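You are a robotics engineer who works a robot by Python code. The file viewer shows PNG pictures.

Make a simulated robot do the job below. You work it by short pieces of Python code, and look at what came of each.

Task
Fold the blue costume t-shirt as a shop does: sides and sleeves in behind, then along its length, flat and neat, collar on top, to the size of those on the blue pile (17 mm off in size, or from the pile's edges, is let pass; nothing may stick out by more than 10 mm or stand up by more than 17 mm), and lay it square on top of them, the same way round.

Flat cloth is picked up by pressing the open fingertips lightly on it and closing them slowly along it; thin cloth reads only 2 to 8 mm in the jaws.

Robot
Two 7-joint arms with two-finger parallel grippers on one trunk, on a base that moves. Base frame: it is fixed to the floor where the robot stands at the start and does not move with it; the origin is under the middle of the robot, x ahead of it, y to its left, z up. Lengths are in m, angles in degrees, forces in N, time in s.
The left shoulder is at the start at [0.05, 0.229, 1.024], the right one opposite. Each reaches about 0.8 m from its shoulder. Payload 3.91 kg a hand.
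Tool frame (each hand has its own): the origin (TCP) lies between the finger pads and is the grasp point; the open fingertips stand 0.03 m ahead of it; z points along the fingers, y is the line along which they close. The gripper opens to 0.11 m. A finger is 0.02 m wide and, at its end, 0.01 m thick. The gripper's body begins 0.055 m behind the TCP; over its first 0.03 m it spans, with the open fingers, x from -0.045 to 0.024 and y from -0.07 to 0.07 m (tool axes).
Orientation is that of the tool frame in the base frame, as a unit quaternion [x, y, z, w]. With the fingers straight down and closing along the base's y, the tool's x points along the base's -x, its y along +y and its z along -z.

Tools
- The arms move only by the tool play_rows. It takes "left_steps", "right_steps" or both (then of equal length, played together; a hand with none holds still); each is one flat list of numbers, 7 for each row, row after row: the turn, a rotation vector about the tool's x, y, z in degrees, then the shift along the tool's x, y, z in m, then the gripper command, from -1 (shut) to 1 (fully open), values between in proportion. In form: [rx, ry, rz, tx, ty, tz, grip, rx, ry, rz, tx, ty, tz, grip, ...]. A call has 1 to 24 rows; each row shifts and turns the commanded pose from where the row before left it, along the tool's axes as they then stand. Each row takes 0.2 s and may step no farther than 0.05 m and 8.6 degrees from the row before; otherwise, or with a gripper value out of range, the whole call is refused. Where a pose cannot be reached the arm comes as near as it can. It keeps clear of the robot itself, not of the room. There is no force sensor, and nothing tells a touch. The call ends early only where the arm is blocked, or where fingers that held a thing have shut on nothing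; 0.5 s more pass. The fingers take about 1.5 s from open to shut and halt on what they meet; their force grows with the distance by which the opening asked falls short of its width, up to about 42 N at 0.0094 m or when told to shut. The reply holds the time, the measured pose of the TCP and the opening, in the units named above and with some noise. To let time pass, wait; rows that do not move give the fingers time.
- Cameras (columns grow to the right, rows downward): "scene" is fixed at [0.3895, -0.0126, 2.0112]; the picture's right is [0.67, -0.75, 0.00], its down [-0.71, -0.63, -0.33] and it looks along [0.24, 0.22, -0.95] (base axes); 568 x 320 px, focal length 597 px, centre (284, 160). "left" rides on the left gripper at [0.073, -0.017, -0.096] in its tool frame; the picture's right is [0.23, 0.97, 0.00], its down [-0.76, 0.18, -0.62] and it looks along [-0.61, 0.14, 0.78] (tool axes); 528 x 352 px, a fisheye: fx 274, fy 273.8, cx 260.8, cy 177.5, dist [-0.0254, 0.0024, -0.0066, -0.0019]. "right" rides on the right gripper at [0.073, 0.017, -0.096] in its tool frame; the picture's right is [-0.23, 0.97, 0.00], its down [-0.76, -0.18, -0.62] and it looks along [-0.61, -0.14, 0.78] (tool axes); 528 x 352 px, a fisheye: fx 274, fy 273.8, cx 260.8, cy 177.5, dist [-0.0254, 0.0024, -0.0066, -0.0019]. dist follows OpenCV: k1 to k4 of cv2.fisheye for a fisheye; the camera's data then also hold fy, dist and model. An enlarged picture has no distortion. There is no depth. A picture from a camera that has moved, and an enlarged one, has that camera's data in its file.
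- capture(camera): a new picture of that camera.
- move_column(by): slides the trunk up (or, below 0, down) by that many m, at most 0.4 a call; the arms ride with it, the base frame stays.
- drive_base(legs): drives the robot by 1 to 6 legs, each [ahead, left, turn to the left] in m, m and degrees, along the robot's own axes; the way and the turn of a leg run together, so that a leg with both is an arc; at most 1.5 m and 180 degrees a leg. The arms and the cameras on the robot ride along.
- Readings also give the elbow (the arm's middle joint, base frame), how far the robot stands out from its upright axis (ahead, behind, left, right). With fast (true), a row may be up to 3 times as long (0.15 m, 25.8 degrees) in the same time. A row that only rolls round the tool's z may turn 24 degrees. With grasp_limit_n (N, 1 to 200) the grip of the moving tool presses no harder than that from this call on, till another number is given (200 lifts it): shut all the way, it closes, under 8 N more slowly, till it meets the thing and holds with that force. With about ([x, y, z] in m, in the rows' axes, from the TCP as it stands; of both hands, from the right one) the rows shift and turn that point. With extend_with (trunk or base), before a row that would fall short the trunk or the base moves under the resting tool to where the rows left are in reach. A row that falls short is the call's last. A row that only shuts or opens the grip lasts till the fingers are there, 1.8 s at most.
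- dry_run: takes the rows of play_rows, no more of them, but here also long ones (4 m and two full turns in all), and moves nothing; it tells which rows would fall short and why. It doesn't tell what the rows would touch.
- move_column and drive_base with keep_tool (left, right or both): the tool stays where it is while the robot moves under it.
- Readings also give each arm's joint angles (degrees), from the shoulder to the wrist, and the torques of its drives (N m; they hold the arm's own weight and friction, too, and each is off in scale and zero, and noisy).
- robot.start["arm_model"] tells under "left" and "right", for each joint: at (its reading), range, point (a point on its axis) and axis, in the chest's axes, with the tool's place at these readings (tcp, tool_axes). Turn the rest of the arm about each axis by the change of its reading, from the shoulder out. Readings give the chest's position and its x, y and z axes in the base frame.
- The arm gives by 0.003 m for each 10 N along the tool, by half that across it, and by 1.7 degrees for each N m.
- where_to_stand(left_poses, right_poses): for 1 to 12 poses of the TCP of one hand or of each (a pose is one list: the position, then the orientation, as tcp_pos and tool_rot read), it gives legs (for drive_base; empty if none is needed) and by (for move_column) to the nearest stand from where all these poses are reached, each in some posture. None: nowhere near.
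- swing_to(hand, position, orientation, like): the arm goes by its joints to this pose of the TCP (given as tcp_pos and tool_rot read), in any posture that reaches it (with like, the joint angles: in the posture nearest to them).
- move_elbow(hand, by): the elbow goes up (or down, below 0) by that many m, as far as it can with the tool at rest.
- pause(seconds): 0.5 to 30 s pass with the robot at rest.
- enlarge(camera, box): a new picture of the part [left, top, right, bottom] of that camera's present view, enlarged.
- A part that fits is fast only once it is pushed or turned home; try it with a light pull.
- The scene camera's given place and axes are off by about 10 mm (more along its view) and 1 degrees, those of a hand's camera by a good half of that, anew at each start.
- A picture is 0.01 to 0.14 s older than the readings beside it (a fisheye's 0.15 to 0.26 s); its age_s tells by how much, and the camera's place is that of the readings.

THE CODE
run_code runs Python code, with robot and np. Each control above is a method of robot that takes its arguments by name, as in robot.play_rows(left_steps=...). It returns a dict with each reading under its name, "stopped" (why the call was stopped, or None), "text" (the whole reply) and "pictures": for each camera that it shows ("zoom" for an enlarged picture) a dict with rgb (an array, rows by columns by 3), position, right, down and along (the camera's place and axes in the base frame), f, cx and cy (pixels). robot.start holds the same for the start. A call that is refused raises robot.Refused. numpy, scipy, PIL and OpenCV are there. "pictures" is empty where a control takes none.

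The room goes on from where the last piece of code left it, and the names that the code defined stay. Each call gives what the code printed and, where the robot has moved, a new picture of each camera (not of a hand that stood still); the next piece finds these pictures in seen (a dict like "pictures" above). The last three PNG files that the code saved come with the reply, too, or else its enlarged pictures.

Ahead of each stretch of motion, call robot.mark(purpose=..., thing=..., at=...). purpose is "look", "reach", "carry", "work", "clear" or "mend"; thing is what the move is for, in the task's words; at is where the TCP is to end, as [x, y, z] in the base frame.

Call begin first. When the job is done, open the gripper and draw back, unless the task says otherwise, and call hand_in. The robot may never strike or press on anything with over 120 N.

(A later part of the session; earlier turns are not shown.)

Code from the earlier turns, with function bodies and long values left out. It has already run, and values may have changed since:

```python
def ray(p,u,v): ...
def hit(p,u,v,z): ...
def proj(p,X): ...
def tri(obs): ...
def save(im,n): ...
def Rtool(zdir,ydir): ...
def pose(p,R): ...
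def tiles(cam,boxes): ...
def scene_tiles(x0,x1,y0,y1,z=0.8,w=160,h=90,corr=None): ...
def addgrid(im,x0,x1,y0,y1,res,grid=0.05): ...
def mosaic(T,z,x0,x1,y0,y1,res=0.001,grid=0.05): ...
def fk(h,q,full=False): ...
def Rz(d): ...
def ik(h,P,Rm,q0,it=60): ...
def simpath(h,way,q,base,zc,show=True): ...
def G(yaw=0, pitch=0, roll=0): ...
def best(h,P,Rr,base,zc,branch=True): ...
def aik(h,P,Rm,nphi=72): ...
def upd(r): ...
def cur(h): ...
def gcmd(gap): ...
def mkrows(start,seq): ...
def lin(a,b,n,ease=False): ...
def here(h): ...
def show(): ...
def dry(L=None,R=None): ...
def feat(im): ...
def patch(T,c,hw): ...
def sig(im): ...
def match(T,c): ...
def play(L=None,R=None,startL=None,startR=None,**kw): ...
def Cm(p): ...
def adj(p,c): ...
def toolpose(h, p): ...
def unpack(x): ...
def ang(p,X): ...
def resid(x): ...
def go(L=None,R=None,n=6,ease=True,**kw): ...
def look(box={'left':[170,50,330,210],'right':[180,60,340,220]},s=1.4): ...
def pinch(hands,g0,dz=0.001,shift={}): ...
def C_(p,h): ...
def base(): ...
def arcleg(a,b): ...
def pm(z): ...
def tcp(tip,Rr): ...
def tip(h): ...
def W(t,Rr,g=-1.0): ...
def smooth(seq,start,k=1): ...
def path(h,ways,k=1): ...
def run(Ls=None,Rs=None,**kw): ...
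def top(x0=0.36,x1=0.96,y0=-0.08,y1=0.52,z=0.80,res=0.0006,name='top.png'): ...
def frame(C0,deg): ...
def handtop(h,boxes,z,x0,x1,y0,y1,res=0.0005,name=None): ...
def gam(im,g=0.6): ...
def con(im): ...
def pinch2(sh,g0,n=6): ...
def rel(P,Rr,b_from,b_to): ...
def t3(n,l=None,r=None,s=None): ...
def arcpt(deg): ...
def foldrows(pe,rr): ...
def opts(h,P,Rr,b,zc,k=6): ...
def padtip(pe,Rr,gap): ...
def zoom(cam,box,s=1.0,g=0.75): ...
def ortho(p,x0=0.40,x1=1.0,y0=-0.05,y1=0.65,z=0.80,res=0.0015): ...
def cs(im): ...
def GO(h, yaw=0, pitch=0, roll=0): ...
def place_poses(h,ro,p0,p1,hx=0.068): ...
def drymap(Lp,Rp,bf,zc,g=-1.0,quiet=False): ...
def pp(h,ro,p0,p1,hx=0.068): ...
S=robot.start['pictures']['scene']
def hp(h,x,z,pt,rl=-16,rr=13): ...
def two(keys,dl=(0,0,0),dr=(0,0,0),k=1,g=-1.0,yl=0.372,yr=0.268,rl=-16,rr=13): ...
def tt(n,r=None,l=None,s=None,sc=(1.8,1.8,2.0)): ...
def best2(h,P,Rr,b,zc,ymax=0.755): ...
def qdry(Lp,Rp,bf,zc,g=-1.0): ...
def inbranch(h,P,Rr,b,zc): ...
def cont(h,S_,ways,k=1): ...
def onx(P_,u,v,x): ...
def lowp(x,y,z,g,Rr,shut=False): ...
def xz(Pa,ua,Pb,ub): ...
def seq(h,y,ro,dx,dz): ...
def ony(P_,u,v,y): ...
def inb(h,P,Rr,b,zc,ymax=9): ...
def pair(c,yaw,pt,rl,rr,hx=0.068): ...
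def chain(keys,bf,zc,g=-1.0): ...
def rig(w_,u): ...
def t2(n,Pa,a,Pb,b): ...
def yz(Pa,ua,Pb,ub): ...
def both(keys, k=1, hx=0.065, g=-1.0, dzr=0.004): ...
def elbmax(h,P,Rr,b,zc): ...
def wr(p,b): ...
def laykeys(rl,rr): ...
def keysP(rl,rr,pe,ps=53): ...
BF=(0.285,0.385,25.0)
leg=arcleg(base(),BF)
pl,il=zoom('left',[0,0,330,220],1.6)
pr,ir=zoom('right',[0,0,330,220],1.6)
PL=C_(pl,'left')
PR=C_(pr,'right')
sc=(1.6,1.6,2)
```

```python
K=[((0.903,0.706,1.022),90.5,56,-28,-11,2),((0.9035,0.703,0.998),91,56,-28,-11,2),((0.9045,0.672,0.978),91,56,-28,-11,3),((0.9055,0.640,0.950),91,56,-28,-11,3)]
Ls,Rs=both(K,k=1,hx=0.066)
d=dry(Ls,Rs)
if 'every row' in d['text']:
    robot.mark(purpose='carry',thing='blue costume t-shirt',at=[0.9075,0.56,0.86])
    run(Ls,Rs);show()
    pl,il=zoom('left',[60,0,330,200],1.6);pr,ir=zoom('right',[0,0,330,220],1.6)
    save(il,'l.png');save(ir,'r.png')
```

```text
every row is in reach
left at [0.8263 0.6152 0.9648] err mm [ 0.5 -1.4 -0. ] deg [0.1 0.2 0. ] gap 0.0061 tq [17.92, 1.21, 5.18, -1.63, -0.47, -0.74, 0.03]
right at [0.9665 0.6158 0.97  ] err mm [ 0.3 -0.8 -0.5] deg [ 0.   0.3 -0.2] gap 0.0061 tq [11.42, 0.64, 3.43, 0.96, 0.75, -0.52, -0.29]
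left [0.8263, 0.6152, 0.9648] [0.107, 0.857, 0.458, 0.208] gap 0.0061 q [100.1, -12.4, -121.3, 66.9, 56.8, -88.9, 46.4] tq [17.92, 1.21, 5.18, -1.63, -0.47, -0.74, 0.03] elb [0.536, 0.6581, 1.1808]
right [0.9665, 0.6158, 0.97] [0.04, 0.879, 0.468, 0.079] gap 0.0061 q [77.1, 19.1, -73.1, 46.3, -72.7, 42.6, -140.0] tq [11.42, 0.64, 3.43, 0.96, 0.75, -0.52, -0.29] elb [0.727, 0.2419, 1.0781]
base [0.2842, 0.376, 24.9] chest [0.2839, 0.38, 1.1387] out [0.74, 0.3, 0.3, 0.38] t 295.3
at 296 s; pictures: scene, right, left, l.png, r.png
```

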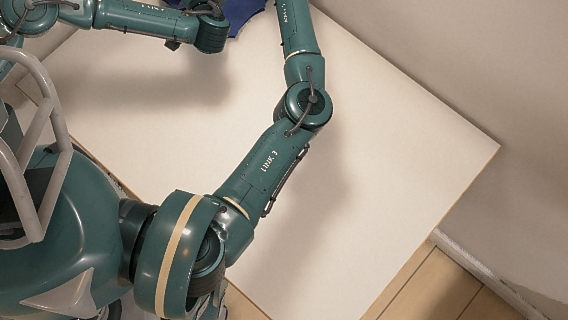

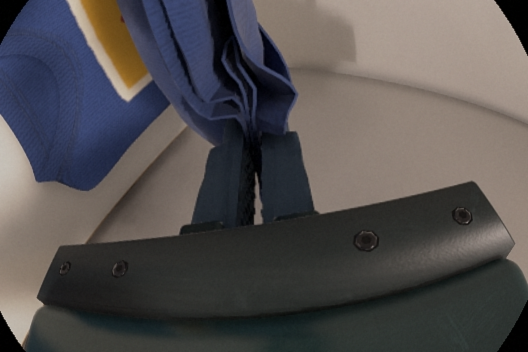

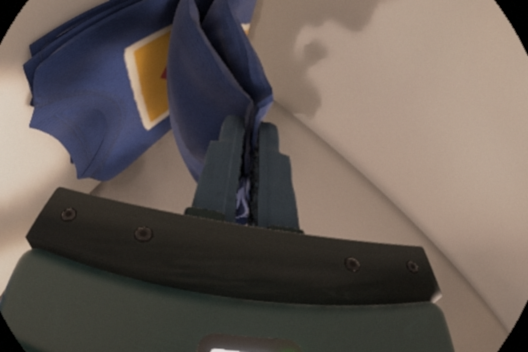

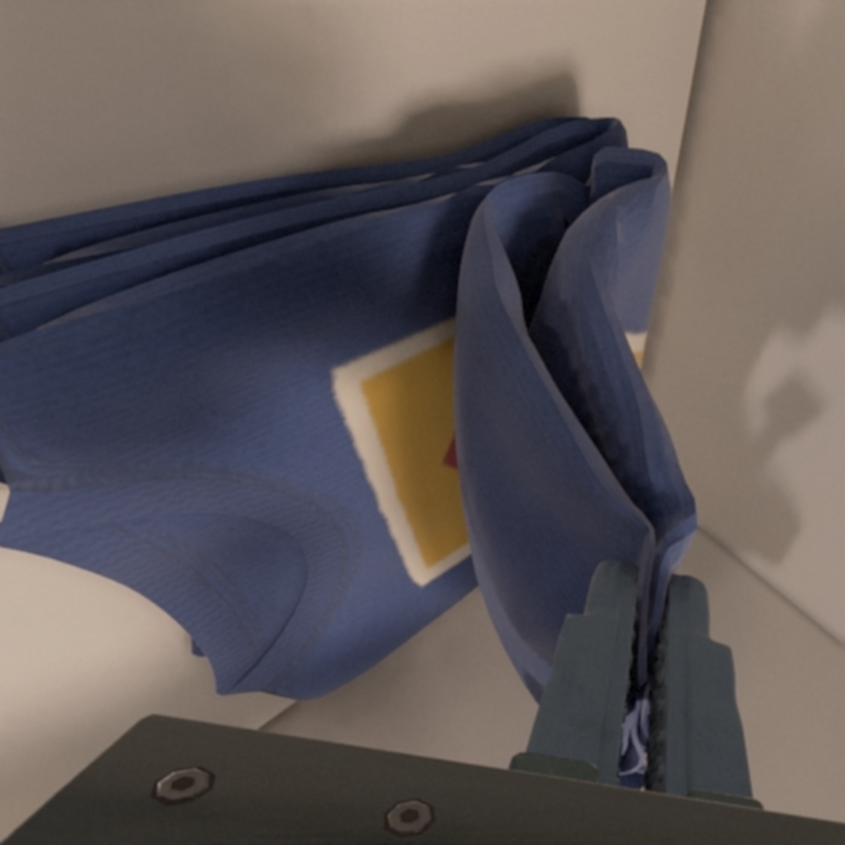

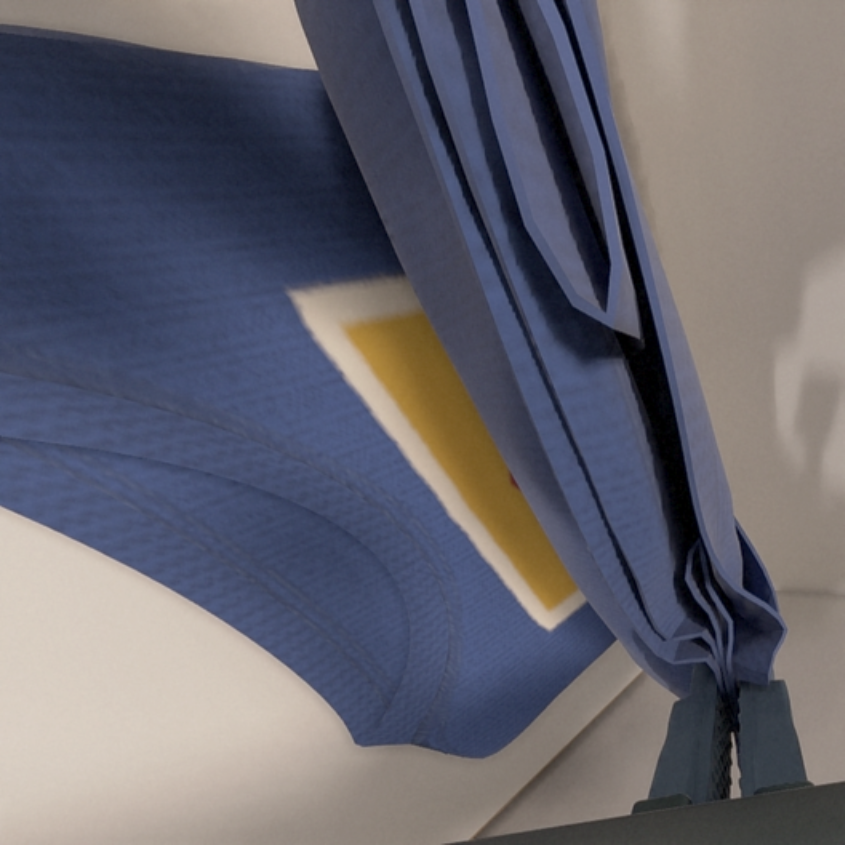

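```python
PL=C_(pl,'left');PR=C_(pr,'right')
for n,(u,v) in {'pile corner top':(620,124),'pile side top':(540,168),'pile side top2':(380,208),'parcel corner low':(597,153),'parcel corner top':(662,157),'parcel low edge':(530,176),'p2':(487,203)}.items():
    print(n,[hit(PL,u/1.6,v/1.6,z).round(4) for z in (0.826,0.835,0.845,0.855)])
tt('emblem near top',(288,293),(332,370),None,(1.6,1.6,2))
tt('emblem far top',(549,631),(421,586),None,(1.6,1.6,2))
tt('far collar tip',(357,744),(219,694),None,(1.6,1.6,2))
pl2,il2=zoom('left',[140,-60,290,60],1.6);save(il2,'l.png')
```

```text
pile corner top [array([0.8142, 0.7585, 0.826 ]), array([0.8086, 0.7476, 0.835 ]), array([0.8025, 0.7354, 0.845 ]), array([0.7963, 0.7232, 0.855 ])]
pile side top [array([0.8189, 0.7213, 0.826 ]), array([0.8131, 0.7124, 0.835 ]), array([0.8066, 0.7026, 0.845 ]), array([0.8002, 0.6928, 0.855 ])]
pile side top2 [array([0.8158, 0.6625, 0.826 ]), array([0.8102, 0.6569, 0.835 ]), array([0.8039, 0.6507, 0.845 ]), array([0.7977, 0.6445, 0.855 ])]
parcel corner low [array([0.82  , 0.7479, 0.826 ]), array([0.8142, 0.7375, 0.835 ]), array([0.8077, 0.726 , 0.845 ]), array([0.8012, 0.7145, 0.855 ])]
parcel corner top [array([0.8283, 0.7851, 0.826 ]), array([0.8219, 0.7727, 0.835 ]), array([0.8149, 0.7589, 0.845 ]), array([0.8079, 0.7451, 0.855 ])]
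parcel low edge [array([0.82 , 0.717, 0.826]), array([0.8142, 0.7083, 0.835 ]), array([0.8077, 0.6988, 0.845 ]), array([0.8012, 0.6892, 0.855 ])]
p2 [array([0.8231, 0.6989, 0.826 ]), array([0.8171, 0.6913, 0.835 ]), array([0.8104, 0.6829, 0.845 ]), array([0.8037, 0.6744, 0.855 ])]
emblem near top [0.8501 0.6339 0.8278] [array([-0.4,  0.2]), array([ 0.5, -0.1])]
emblem far top [0.9688 0.6381 0.8291] [array([-0.6,  0.4]), array([ 0.9, -0.3])]
far collar tip [0.9634 0.5438 0.8206] [array([ 0.2, -0.1]), array([-0.1,  0.1])]
Traceback (most recent call last):
  File "code161", line 7, in <module>
    pl2,il2=zoom('left',[140,-60,290,60],1.6);save(il2,'l.png')
            ~~~~^^^^^^^^^^^^^^^^^^^^^^^^^^^^^
  File "code74", line 2, in zoom
    p=robot.enlarge(camera=cam,box=box)['pictures']['zoom'];im=(255*(p['rgb']/255.)**g).astype(np.uint8)
      ~~~~~~~~~~~~~^^^^^^^^^^^^^^^^^^^^
Refused: -60 is not a number from 0 to 352
at 296 s; pictures: none, as the robot has not moved
```

```python
K=[((0.9065,0.612,0.917),91,56,-28,-11,3),((0.9075,0.593,0.879),91,55.5,-28,-11,3),((0.908,0.584,0.842),91,55,-28,-11,4)]
Ls,Rs=both(K,k=1,hx=0.0665)
d=dry(Ls,Rs)
if 'every row' in d['text']:
    robot.mark(purpose='carry',thing='blue costume t-shirt',at=[0.908,0.56,0.86])
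    run(Ls,Rs);show()
    pl,il=zoom('left',[130,0,370,220],1.6);pr,ir=zoom('right',[130,0,370,220],1.6)
    save(il,'l.png');save(ir,'r.png')
```

```text
every row is in reach
left at [0.8275 0.5595 0.8644] err mm [-0.3 -1.4  7.2] deg [ 0.9 -0.8 -0.2] gap 0.0061 tq [8.25, -0.62, 3.12, -0.15, 1.08, 0.74, 0.08]
right at [0.97   0.5596 0.8733] err mm [ 0.8 -1.3 10.4] deg [ 1.2 -0.4 -0.3] gap 0.0061 tq [4.41, 0.72, -1.32, -0.3, -0.91, 0.65, -0.29]
left [0.8275, 0.5595, 0.8644] [0.104, 0.856, 0.457, 0.216] gap 0.0061 q [77.9, -21.4, -115.2, 48.6, 37.5, -90.4, 45.0] tq [8.25, -0.62, 3.12, -0.15, 1.08, 0.74, 0.08] elb [0.5359, 0.6069, 1.071]
right [0.97, 0.5596, 0.8733] [0.038, 0.878, 0.469, 0.085] gap 0.0061 q [65.4, 23.9, -68.7, 46.5, -68.4, 39.1, -154.6] tq [4.41, 0.72, -1.32, -0.3, -0.91, 0.65, -0.29] elb [0.714, 0.2083, 1.0241]
base [0.2842, 0.376, 24.9] chest [0.2816, 0.379, 1.1385] out [0.72, 0.3, 0.3, 0.4] t 298.0
at 298 s; pictures: scene, right, left, l.png, r.png
```

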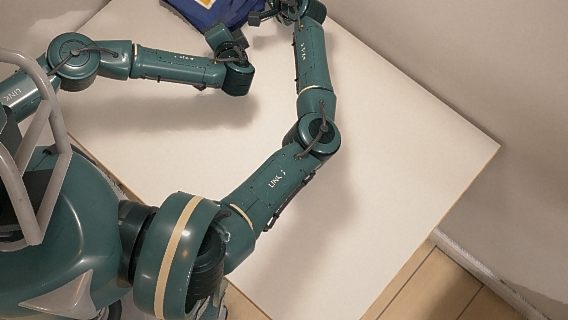

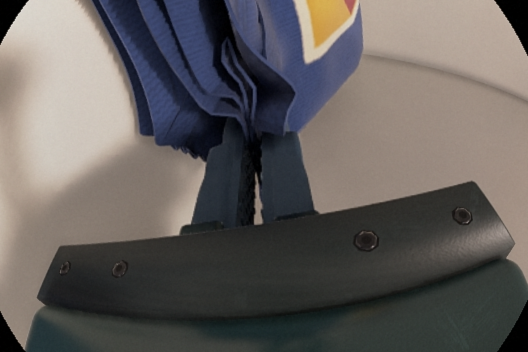

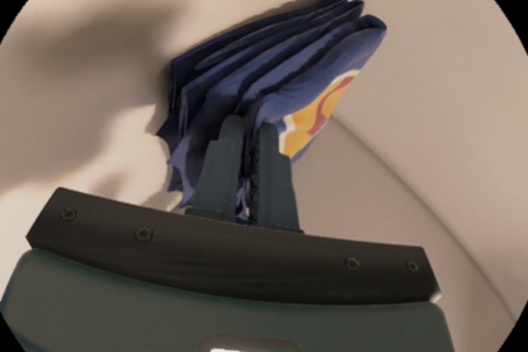

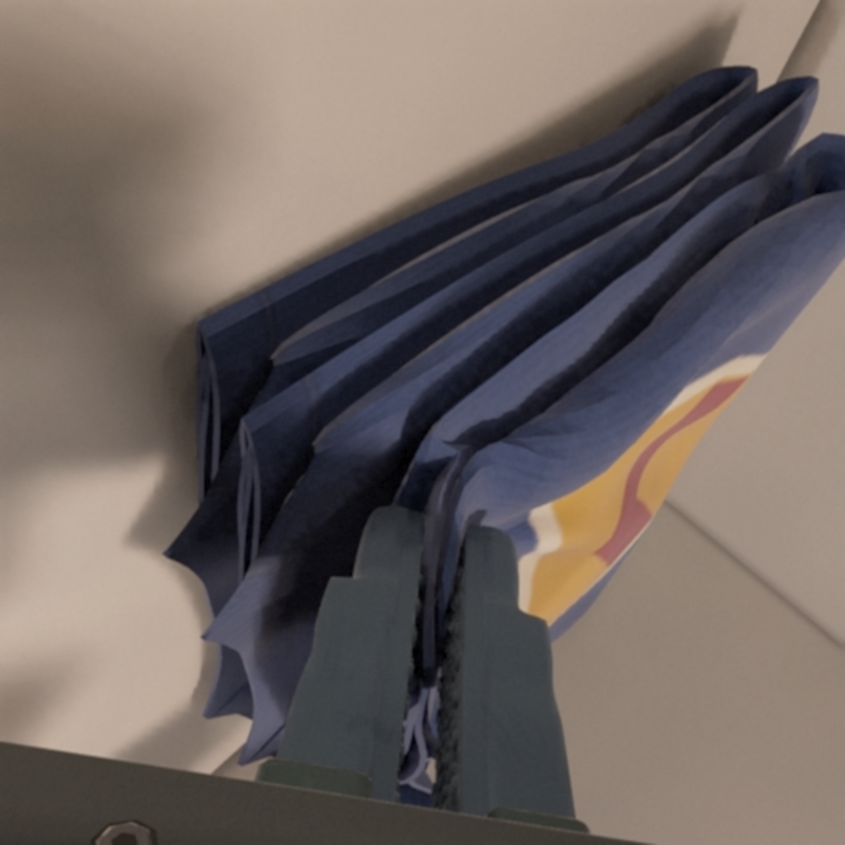

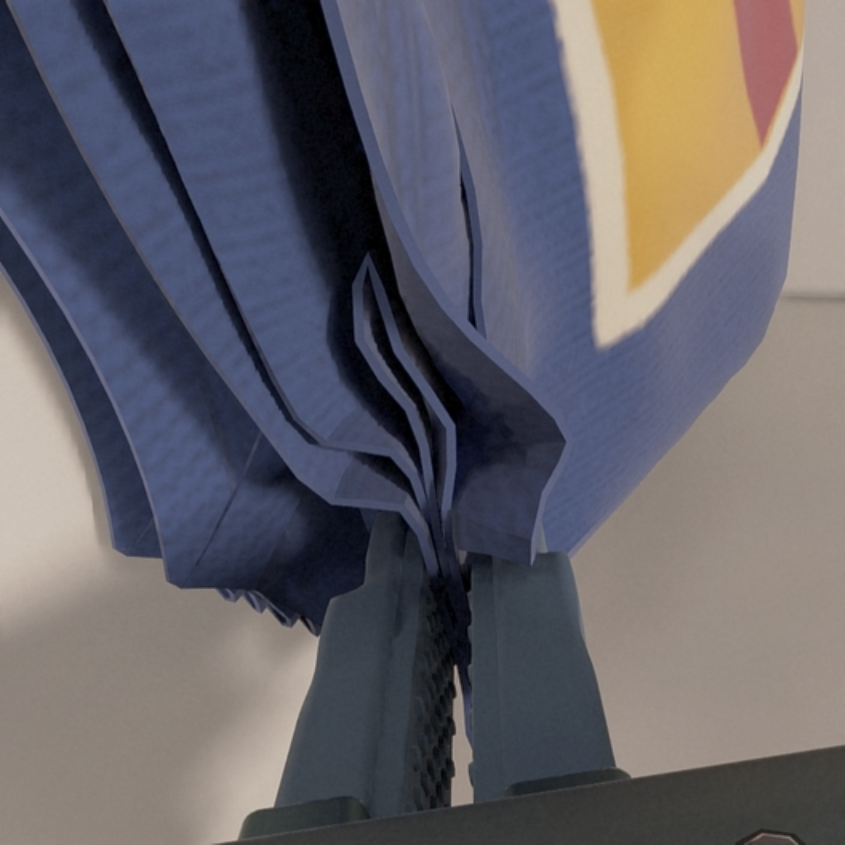

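```python
print(tip('left').round(4),tip('right').round(4))
pl,il=zoom('left',[260,0,420,160],1.6);pr,ir=zoom('right',[60,0,400,200],1.6)
ps,is_=zoom('scene',[150,0,290,70],2.4)
save(il,'l.png');save(ir,'r.png');save(is_,'s.png')
```

```text
[0.8415 0.5816 0.8497] [0.9755 0.5841 0.8569]
at 298 s; pictures: l.png, r.png, s.png
```

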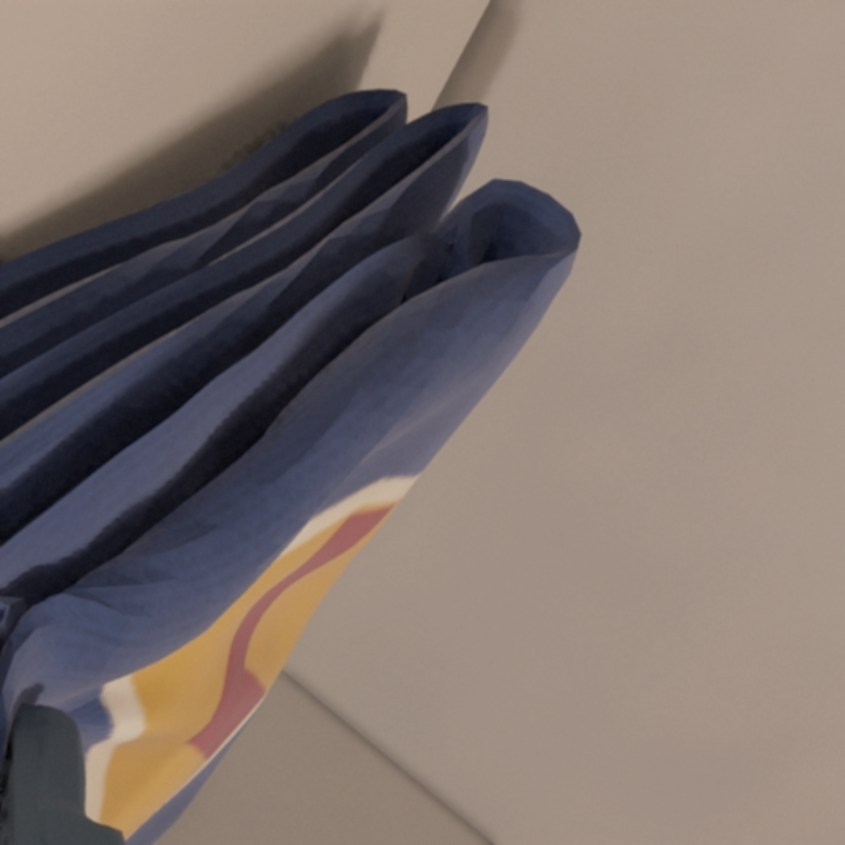

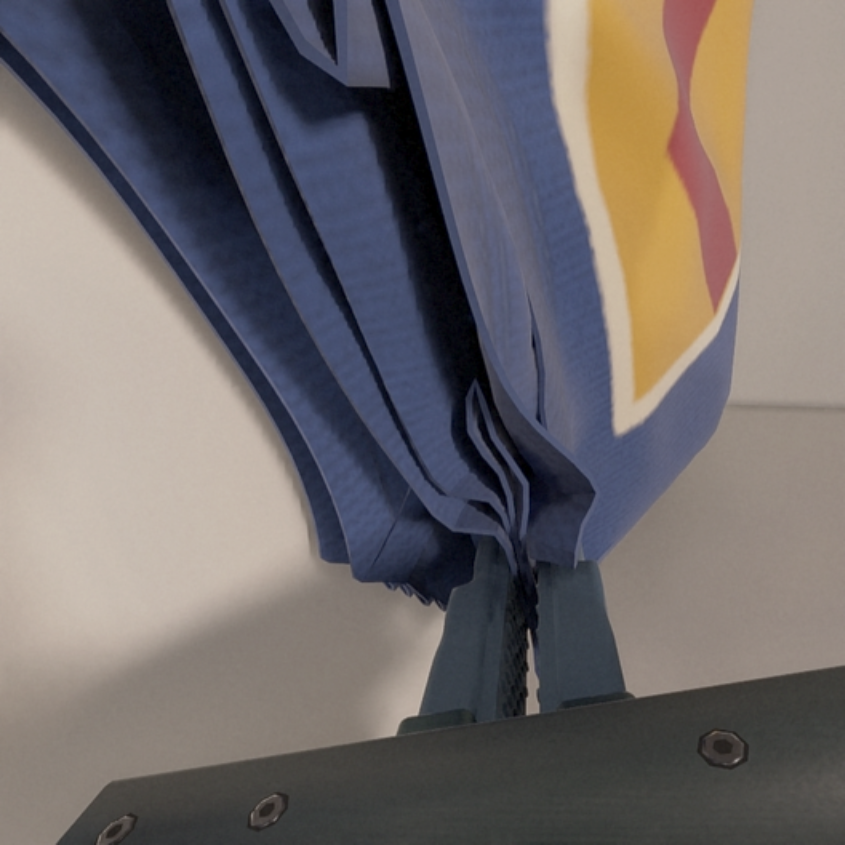

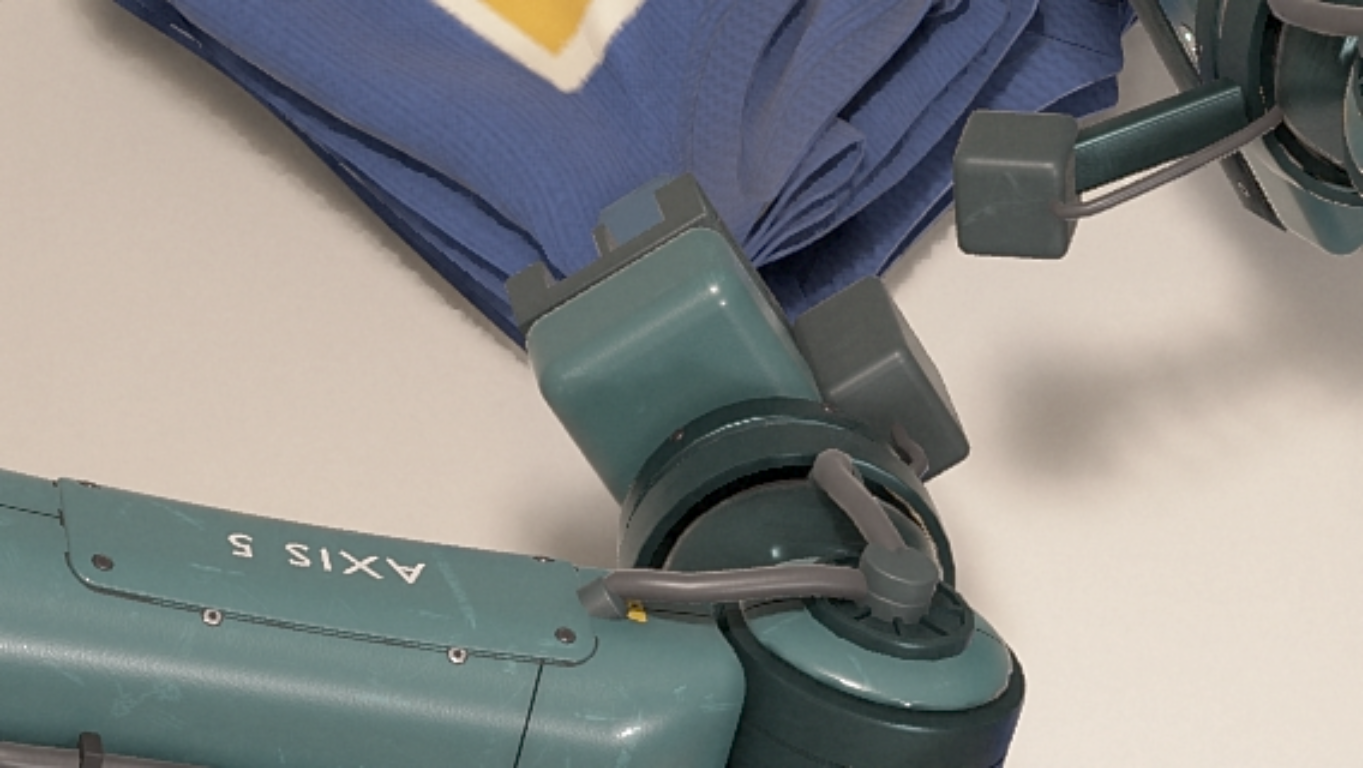

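```python
PLo=PL
PL=C_(pl,'left');PR=C_(pr,'right');PS=C_(ps,'scene')
print(PL['position'])
for n,(u,v) in {'pile1 fold':(404,95),'pile2 fold':(486,107),'parcel fold low':(497,180),'parcel fold tip':(548,198),'parcel fold top':(579,240),'parcel edge low':(330,290),'parcel edge up':(300,390),'pile edge':(200,320)}.items():
    print(n,[onx(PL,u/1.6,v/1.6,x) for x in (0.810,0.815,0.82,0.825)])
tt('emblem near top',None,(103,686),(572,92),(1.6,1.6,2.4))
tt('emblem far top',(616,436),(92,845),None,(1.6,1.6,2.4))
for n,(u,v) in {'parcel near edge a':(200,0),'b':(330,120),'c':(520,268),'pile a':(130,0),'pile b':(525,345),'emb':(572,92)}.items():
    print(n,[hit(PS,u/2.4,v/2.4,z).round(4) for z in (0.80,0.825,0.845)])
```

```text
[0.71634076 0.50803954 0.88426349]
pile1 fold [array([0.81  , 0.7347, 0.8175]), array([0.815 , 0.7468, 0.814 ]), array([0.82  , 0.7589, 0.8104]), array([0.825 , 0.771 , 0.8068])]
pile2 fold [array([0.81  , 0.7496, 0.8292]), array([0.815 , 0.7625, 0.8262]), array([0.82  , 0.7754, 0.8233]), array([0.825 , 0.7883, 0.8203])]
parcel fold low [array([0.81  , 0.7299, 0.8424]), array([0.815 , 0.7418, 0.8402]), array([0.82  , 0.7536, 0.838 ]), array([0.825 , 0.7655, 0.8357])]
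parcel fold tip [array([0.81  , 0.7357, 0.8514]), array([0.815 , 0.7478, 0.8497]), array([0.82  , 0.76  , 0.8479]), array([0.825 , 0.7721, 0.8462])]
parcel fold top [array([0.81  , 0.7301, 0.8614]), array([0.815 , 0.742 , 0.8602]), array([0.82  , 0.7538, 0.8589]), array([0.825 , 0.7657, 0.8577])]
parcel edge low [array([0.81  , 0.6717, 0.8398]), array([0.815 , 0.6804, 0.8374]), array([0.82  , 0.6892, 0.835 ]), array([0.825 , 0.6979, 0.8327])]
parcel edge up [array([0.81  , 0.6476, 0.8495]), array([0.815 , 0.655 , 0.8477]), array([0.82  , 0.6624, 0.8458]), array([0.825 , 0.6699, 0.844 ])]
pile edge [array([0.81  , 0.646 , 0.8311]), array([0.815 , 0.6533, 0.8282]), array([0.82  , 0.6607, 0.8254]), array([0.825 , 0.668 , 0.8225])]
emblem near top [0.8546 0.6191 0.852 ] [array([ 4.1, -3.3]), array([2.6, 0.4])]
emblem far top [0.9762 0.6603 0.8534] [array([ 8.7, -4.2]), array([-11.6,  -0.9])]
parcel near edge a [array([0.8334, 0.7336, 0.8   ]), array([0.8244, 0.7181, 0.825 ]), array([0.8172, 0.7058, 0.845 ])]
b [array([0.8304, 0.6866, 0.8   ]), array([0.8215, 0.6722, 0.825 ]), array([0.8144, 0.6606, 0.845 ])]
c [array([0.8315, 0.6244, 0.8   ]), array([0.8225, 0.6113, 0.825 ]), array([0.8153, 0.6008, 0.845 ])]
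pile a [array([0.8222, 0.7462, 0.8   ]), array([0.8135, 0.7305, 0.825 ]), array([0.8065, 0.7179, 0.845 ])]
pile b [array([0.8173, 0.6091, 0.8   ]), array([0.8087, 0.5962, 0.825 ]), array([0.8017, 0.586 , 0.845 ])]
emb [array([0.8744, 0.6488, 0.8   ]), array([0.8645, 0.6351, 0.825 ]), array([0.8567, 0.6242, 0.845 ])]
at 298 s; pictures: none, as the robot has not moved
```

```python
T=top(0.79,1.03,0.50,0.74,0.845,0.0003,'t1.png')
print(proj(C_(S,'scene') if 'position' in S else PS,np.array([0.850,0.633,0.827])))
print('far emblem corner',[onx(PR,616/1.6,436/1.6,x) for x in (0.965,0.97,0.975,0.98)])
print('far fold corner?',[onx(PR,730/1.6,400/1.6,x) for x in (0.99,1.0,1.01)])
print('pile far tip',[hit(PR,357/1.6,580/1.6,z).round(4) for z in (0.815,0.82,0.825)])
print('parcel far collar tip',[onx(PR,580/1.6,566/1.6,x) for x in (0.95,0.955,0.96,0.965)])
print(PR['position'])
```

```text
[204.84565672  13.61021995]
far emblem corner [array([0.965 , 0.6346, 0.8605]), array([0.97  , 0.6436, 0.8559]), array([0.975 , 0.6525, 0.8513]), array([0.98  , 0.6615, 0.8467])]
far fold corner? [array([0.99  , 0.716 , 0.8754]), array([1.    , 0.7376, 0.8701]), array([1.01  , 0.7593, 0.8648])]
pile far tip [array([0.9689, 0.551 , 0.815 ]), array([0.9655, 0.5489, 0.82  ]), array([0.962 , 0.5468, 0.825 ])]
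parcel far collar tip [array([0.95  , 0.5592, 0.8891]), array([0.955 , 0.564 , 0.8858]), array([0.96  , 0.5688, 0.8825]), array([0.965 , 0.5736, 0.8792])]
[0.89163091 0.50326121 0.92781694]
at 298 s; pictures: t1.png
```

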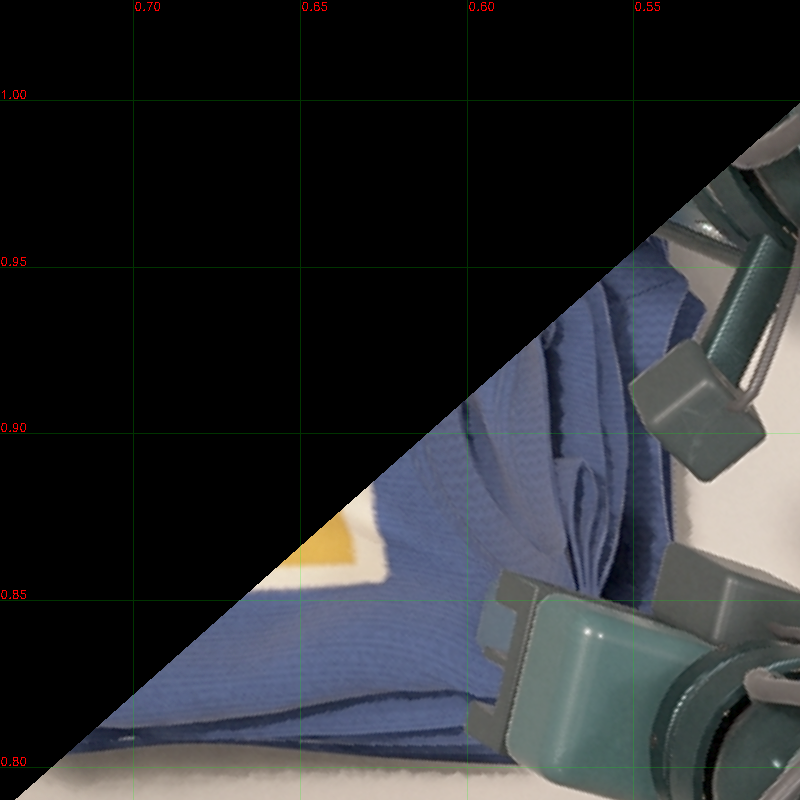

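```python
seqs={}
for h,ro,dz in (('left',-28,0.0028),('right',-11,0.003)):
    R0_=G(91,55,ro);n=R0_.apply([0,1,0]);n=n if n[2]>0 else -n
    t=tip(h);lp=t-n*0.003+[0,0.001,dz];print(h,lp.round(4))
    ways=[(lowp(*lp,0.006,R0_,True),2),(lowp(*lp,0.030,R0_),4),(lowp(lp[0],lp[1]-0.022,lp[2]+0.001,0.030,G(91,51,ro)),3),(lowp(lp[0],lp[1]-0.048,lp[2]+0.002,0.030,G(91,46,ro)),3),(lowp(lp[0],lp[1]-0.056,lp[2]+0.03,0.030,G(91,40,ro)),3)]
    s_=path(h,ways,0)
    g_=[-1.0]+[a[2] for a in s_[:-1]]
    seqs[h]=[(a[0],a[1],g) for a,g in zip(s_,g_)]
d=dry(seqs['left'],seqs['right'])
if 'every row' in d['text']:
    robot.mark(purpose='clear',thing='blue costume t-shirt',at=[0.908,0.52,0.91])
    run(seqs['left'],seqs['right']);show()
    pl,il=zoom('left',[130,0,400,220],1.6);pr,ir=zoom('right',[60,0,400,220],1.6)
    ps,is_=zoom('scene',[150,0,290,70],2.0)
    save(il,'l.png');save(ir,'r.png');save(is_,'s.png')
```

```text
left [0.8415 0.5809 0.8501]
right [0.9756 0.5834 0.8575]
every row is in reach
left at [0.8279 0.5181 0.9105] err mm [ 0.4 -1.   0.5] deg [0.3 0.2 0.1] gap 0.0296 tq [17.31, -0.63, 5.79, -0.17, -0.37, -0.4, -0.09]
right at [0.9704 0.5188 0.9199] err mm [ 0.4 -1.1  0.2] deg [ 0.1  0.2 -0.1] gap 0.03 tq [10.41, 0.53, 3.97, 0.93, 0.6, -0.5, -0.21]
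left [0.8279, 0.5181, 0.9105] [0.075, 0.912, 0.336, 0.222] gap 0.0296 q [83.0, -18.5, -101.7, 56.6, 43.6, -91.3, 45.8] tq [17.31, -0.63, 5.79, -0.17, -0.37, -0.4, -0.09] elb [0.54, 0.6231, 1.0988]
right [0.9704, 0.5188, 0.9199] [0.026, 0.935, 0.342, 0.086] gap 0.03 q [77.6, 30.8, -80.2, 56.9, -80.3, 50.0, -134.3] tq [10.41, 0.53, 3.97, 0.93, 0.6, -0.5, -0.21] elb [0.7312, 0.1788, 1.0818]
base [0.2842, 0.376, 24.9] chest [0.2839, 0.3799, 1.1383] out [0.71, 0.3, 0.3, 0.43] t 301.8
at 302 s; pictures: scene, right, left, l.png, r.png, s.png
```

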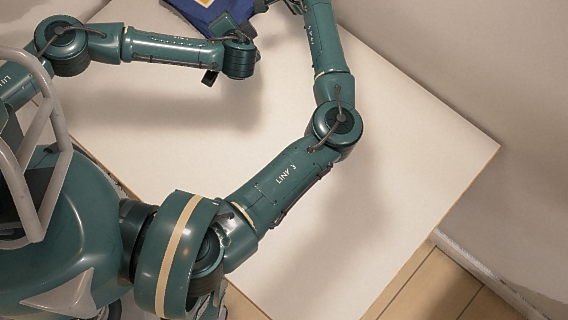

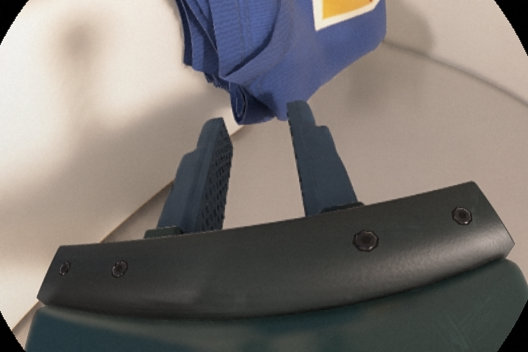

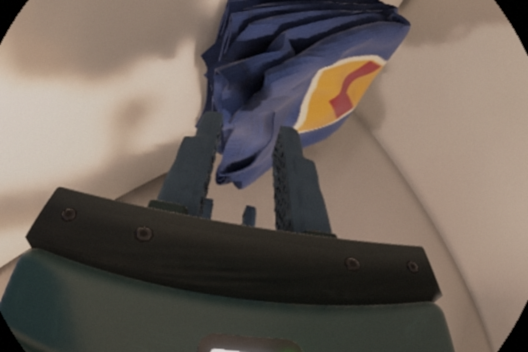

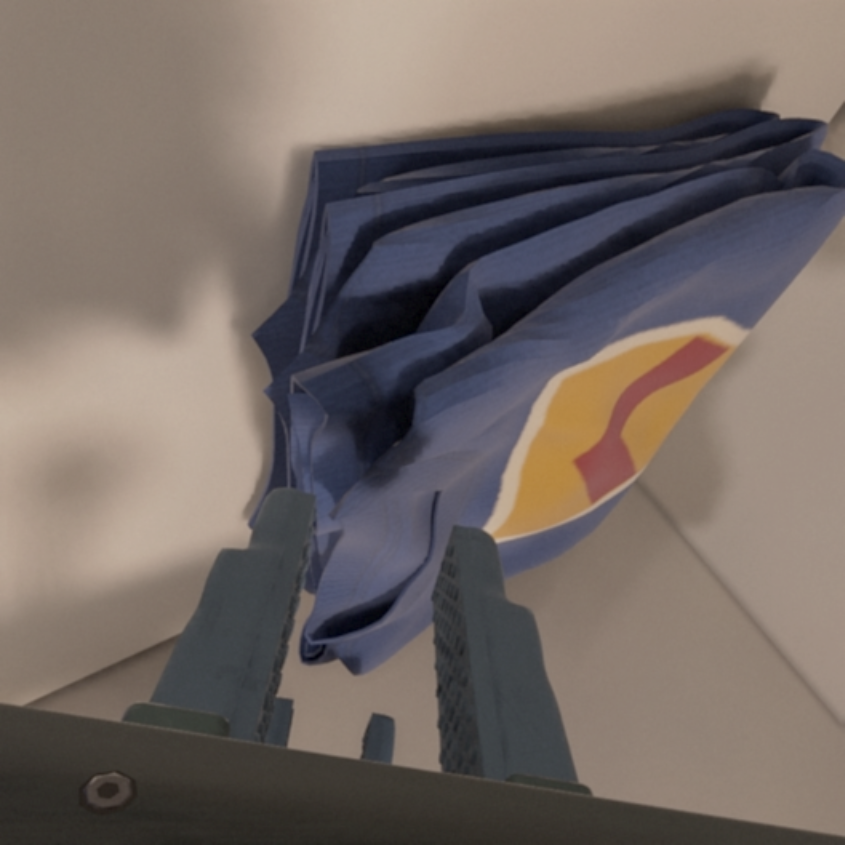

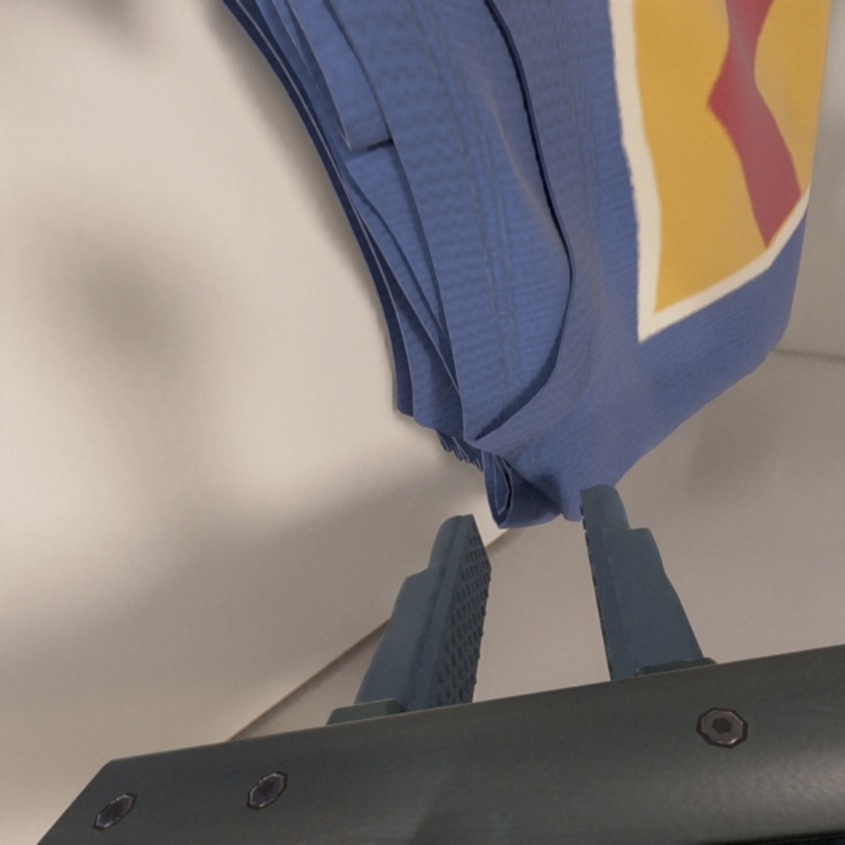

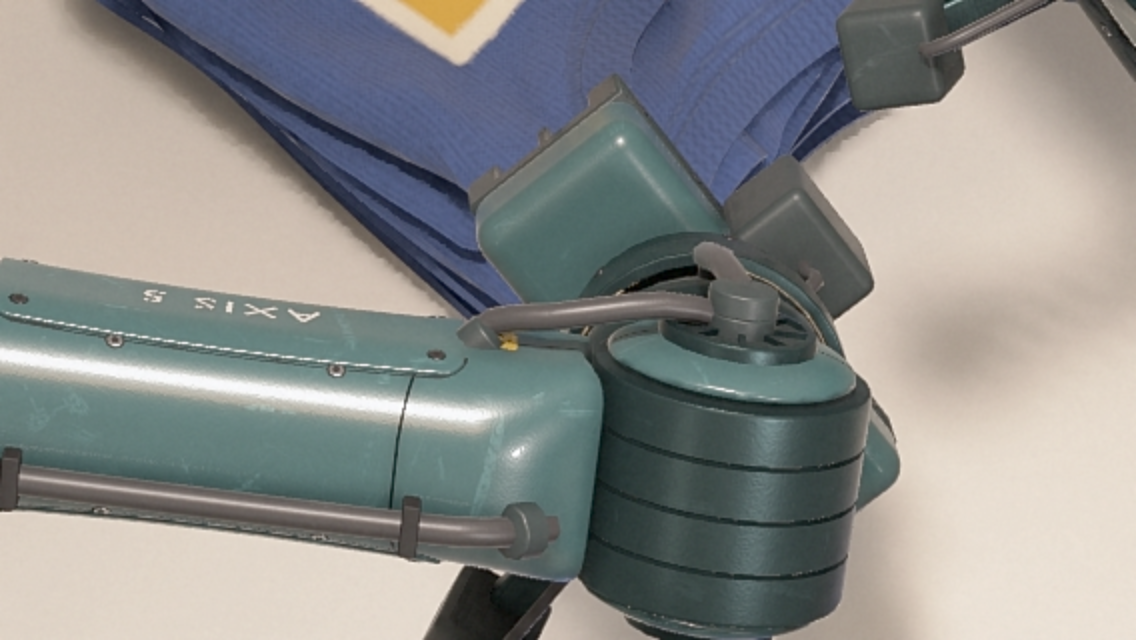

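```python
PL=C_(pl,'left');PR=C_(pr,'right');PS=C_(ps,'scene');sc=(1.6,1.6,2.0)
tt('far hem corner',(500,527),(305,660),None,sc)
tt('far shoulder',(567,518),(360,672),None,sc)
tt('far collar tip',(470,443),(308,634),None,sc)
tt('emblem far top',(641,340),(497,541),None,sc)
tt('emblem near top',None,(553,378),(462,66),sc)
tt('chevron tip',(708,103),(574,461),None,sc)
tt('sleeve/hem flap corner',(350,150),None,(745,160),sc)
for n,(u,v) in {'near hem corner':(292,378),'near shoulder':(415,385),'kink':(470,268),'kink2':(492,335),'pile2 hem corner':(326,205),'pile2 shoulder':(374,240),'pile1 hem':(315,151),'fold':(822,152)}.items():
    print(n,[hit(PL,u/1.6,v/1.6,z).round(4) for z in (0.80,0.82,0.835,0.845,0.855)])
```

```text
far hem corner [0.999  0.549  0.8565] [array([-0.2,  0.1]), array([ 0.2, -0. ])]
far shoulder [1.0009 0.5693 0.874 ] [array([-0.3,  0.1]), array([0.3, 0. ])]
far collar tip [0.9611 0.5465 0.8592] [array([-1.3,  0.6]), array([ 1.2, -0.1])]
emblem far top [0.9658 0.6484 0.8547] [array([ 7.5, -3.8]), array([-6.6, -0.9])]
emblem near top [0.8506 0.6221 0.8592] [array([-0.7,  0.6]), array([-0.8, -0.1])]
chevron tip [0.9049 0.6635 0.8641] [array([-2.5,  1.4]), array([1.8, 0.6])]
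sleeve/hem flap corner [0.8908 0.5555 0.8344] [array([ 0.7, -0.3]), array([0.3, 0.3])]
near hem corner [array([0.8852, 0.5675, 0.8   ]), array([0.8621, 0.5546, 0.82  ]), array([0.8447, 0.545 , 0.835 ]), array([0.8332, 0.5385, 0.845 ]), array([0.8216, 0.5321, 0.855 ])]
near shoulder [array([0.9105, 0.6271, 0.8   ]), array([0.8839, 0.606 , 0.82  ]), array([0.8639, 0.5902, 0.835 ]), array([0.8506, 0.5796, 0.845 ]), array([0.8373, 0.5691, 0.855 ])]
kink [array([0.8603, 0.637 , 0.8   ]), array([0.8406, 0.6145, 0.82  ]), array([0.8258, 0.5977, 0.835 ]), array([0.8159, 0.5865, 0.845 ]), array([0.8061, 0.5753, 0.855 ])]
kink2 [array([0.8965, 0.6631, 0.8   ]), array([0.8718, 0.637 , 0.82  ]), array([0.8533, 0.6175, 0.835 ]), array([0.8409, 0.6045, 0.845 ]), array([0.8286, 0.5915, 0.855 ])]
pile2 hem corner [array([0.8277, 0.5744, 0.8   ]), array([0.8125, 0.5606, 0.82  ]), array([0.8011, 0.5502, 0.835 ]), array([0.7935, 0.5433, 0.845 ]), array([0.7859, 0.5364, 0.855 ])]
pile2 shoulder [array([0.8411, 0.5926, 0.8   ]), array([0.824 , 0.5762, 0.82  ]), array([0.8112, 0.564 , 0.835 ]), array([0.8027, 0.5558, 0.845 ]), array([0.7942, 0.5476, 0.855 ])]
pile1 hem [array([0.8139, 0.5697, 0.8   ]), array([0.8005, 0.5565, 0.82  ]), array([0.7906, 0.5466, 0.835 ]), array([0.7839, 0.54  , 0.845 ]), array([0.7772, 0.5334, 0.855 ])]
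fold [array([0.8497, 0.8426, 0.8   ]), array([0.8315, 0.7919, 0.82  ]), array([0.8178, 0.7538, 0.835 ]), array([0.8086, 0.7284, 0.845 ]), array([0.7995, 0.703 , 0.855 ])]
at 302 s; pictures: none, as the robot has not moved
```

```python
Ls=path('left',[(W((0.80,0.575,0.95),G(90,38,-27),0.2),4),(W((0.745,0.655,0.985),G(90,35,-25),0.8),5)],1)
Rs=path('right',[(W((0.945,0.565,0.975),G(90,38,-7),0.2),4),(W((0.88,0.635,1.04),G(90,35,-1),0.8),5)],1)
d=dry(Ls,Rs)
if 'every row' in d['text']:
    robot.mark(purpose='clear',thing='blue costume t-shirt',at=[0.88,0.618,1.065])
    run(Ls,Rs);show()
    pl,il=zoom('left',[100,0,380,220],1.8);pr,ir=zoom('right',[80,0,380,220],1.8)
    ps,is_=zoom('scene',[150,0,290,70],2.0)
    save(il,'l.png');save(ir,'r.png');save(is_,'s.png')
```

```text
every row is in reach
left at [0.7326 0.6382 1.008 ] err mm [ 0.3 -1.2  0.7] deg [ 0.   0.  -0.3] gap 0.0988 tq [16.92, 0.3, 7.49, -0.6, -0.28, -0.38, -0.03]
right at [0.8798 0.6167 1.0649] err mm [ 0.3 -1.1  0.3] deg [ 0.2 -0.2 -0.4] gap 0.0984 tq [10.47, 0.73, 3.37, 0.4, 0.42, -0.52, -0.24]
left [0.7326, 0.6382, 1.008] [0.068, 0.931, 0.293, 0.207] gap 0.0988 q [94.7, 14.3, -92.9, 99.4, 54.4, -101.6, 48.2] tq [16.92, 0.3, 7.49, -0.6, -0.28, -0.38, -0.03] elb [0.4839, 0.7891, 1.1612]
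right [0.8798, 0.6167, 1.0649] [0.005, 0.953, 0.302, 0.011] gap 0.0984 q [94.9, 18.0, -81.7, 57.2, -77.2, 68.5, -116.4] tq [10.47, 0.73, 3.37, 0.4, 0.42, -0.52, -0.24] elb [0.73, 0.2501, 1.1651]
base [0.2842, 0.376, 24.9] chest [0.2839, 0.3799, 1.1362] out [0.68, 0.3, 0.34, 0.37] t 304.1
at 304 s; pictures: scene, right, left, l.png, r.png, s.png
```

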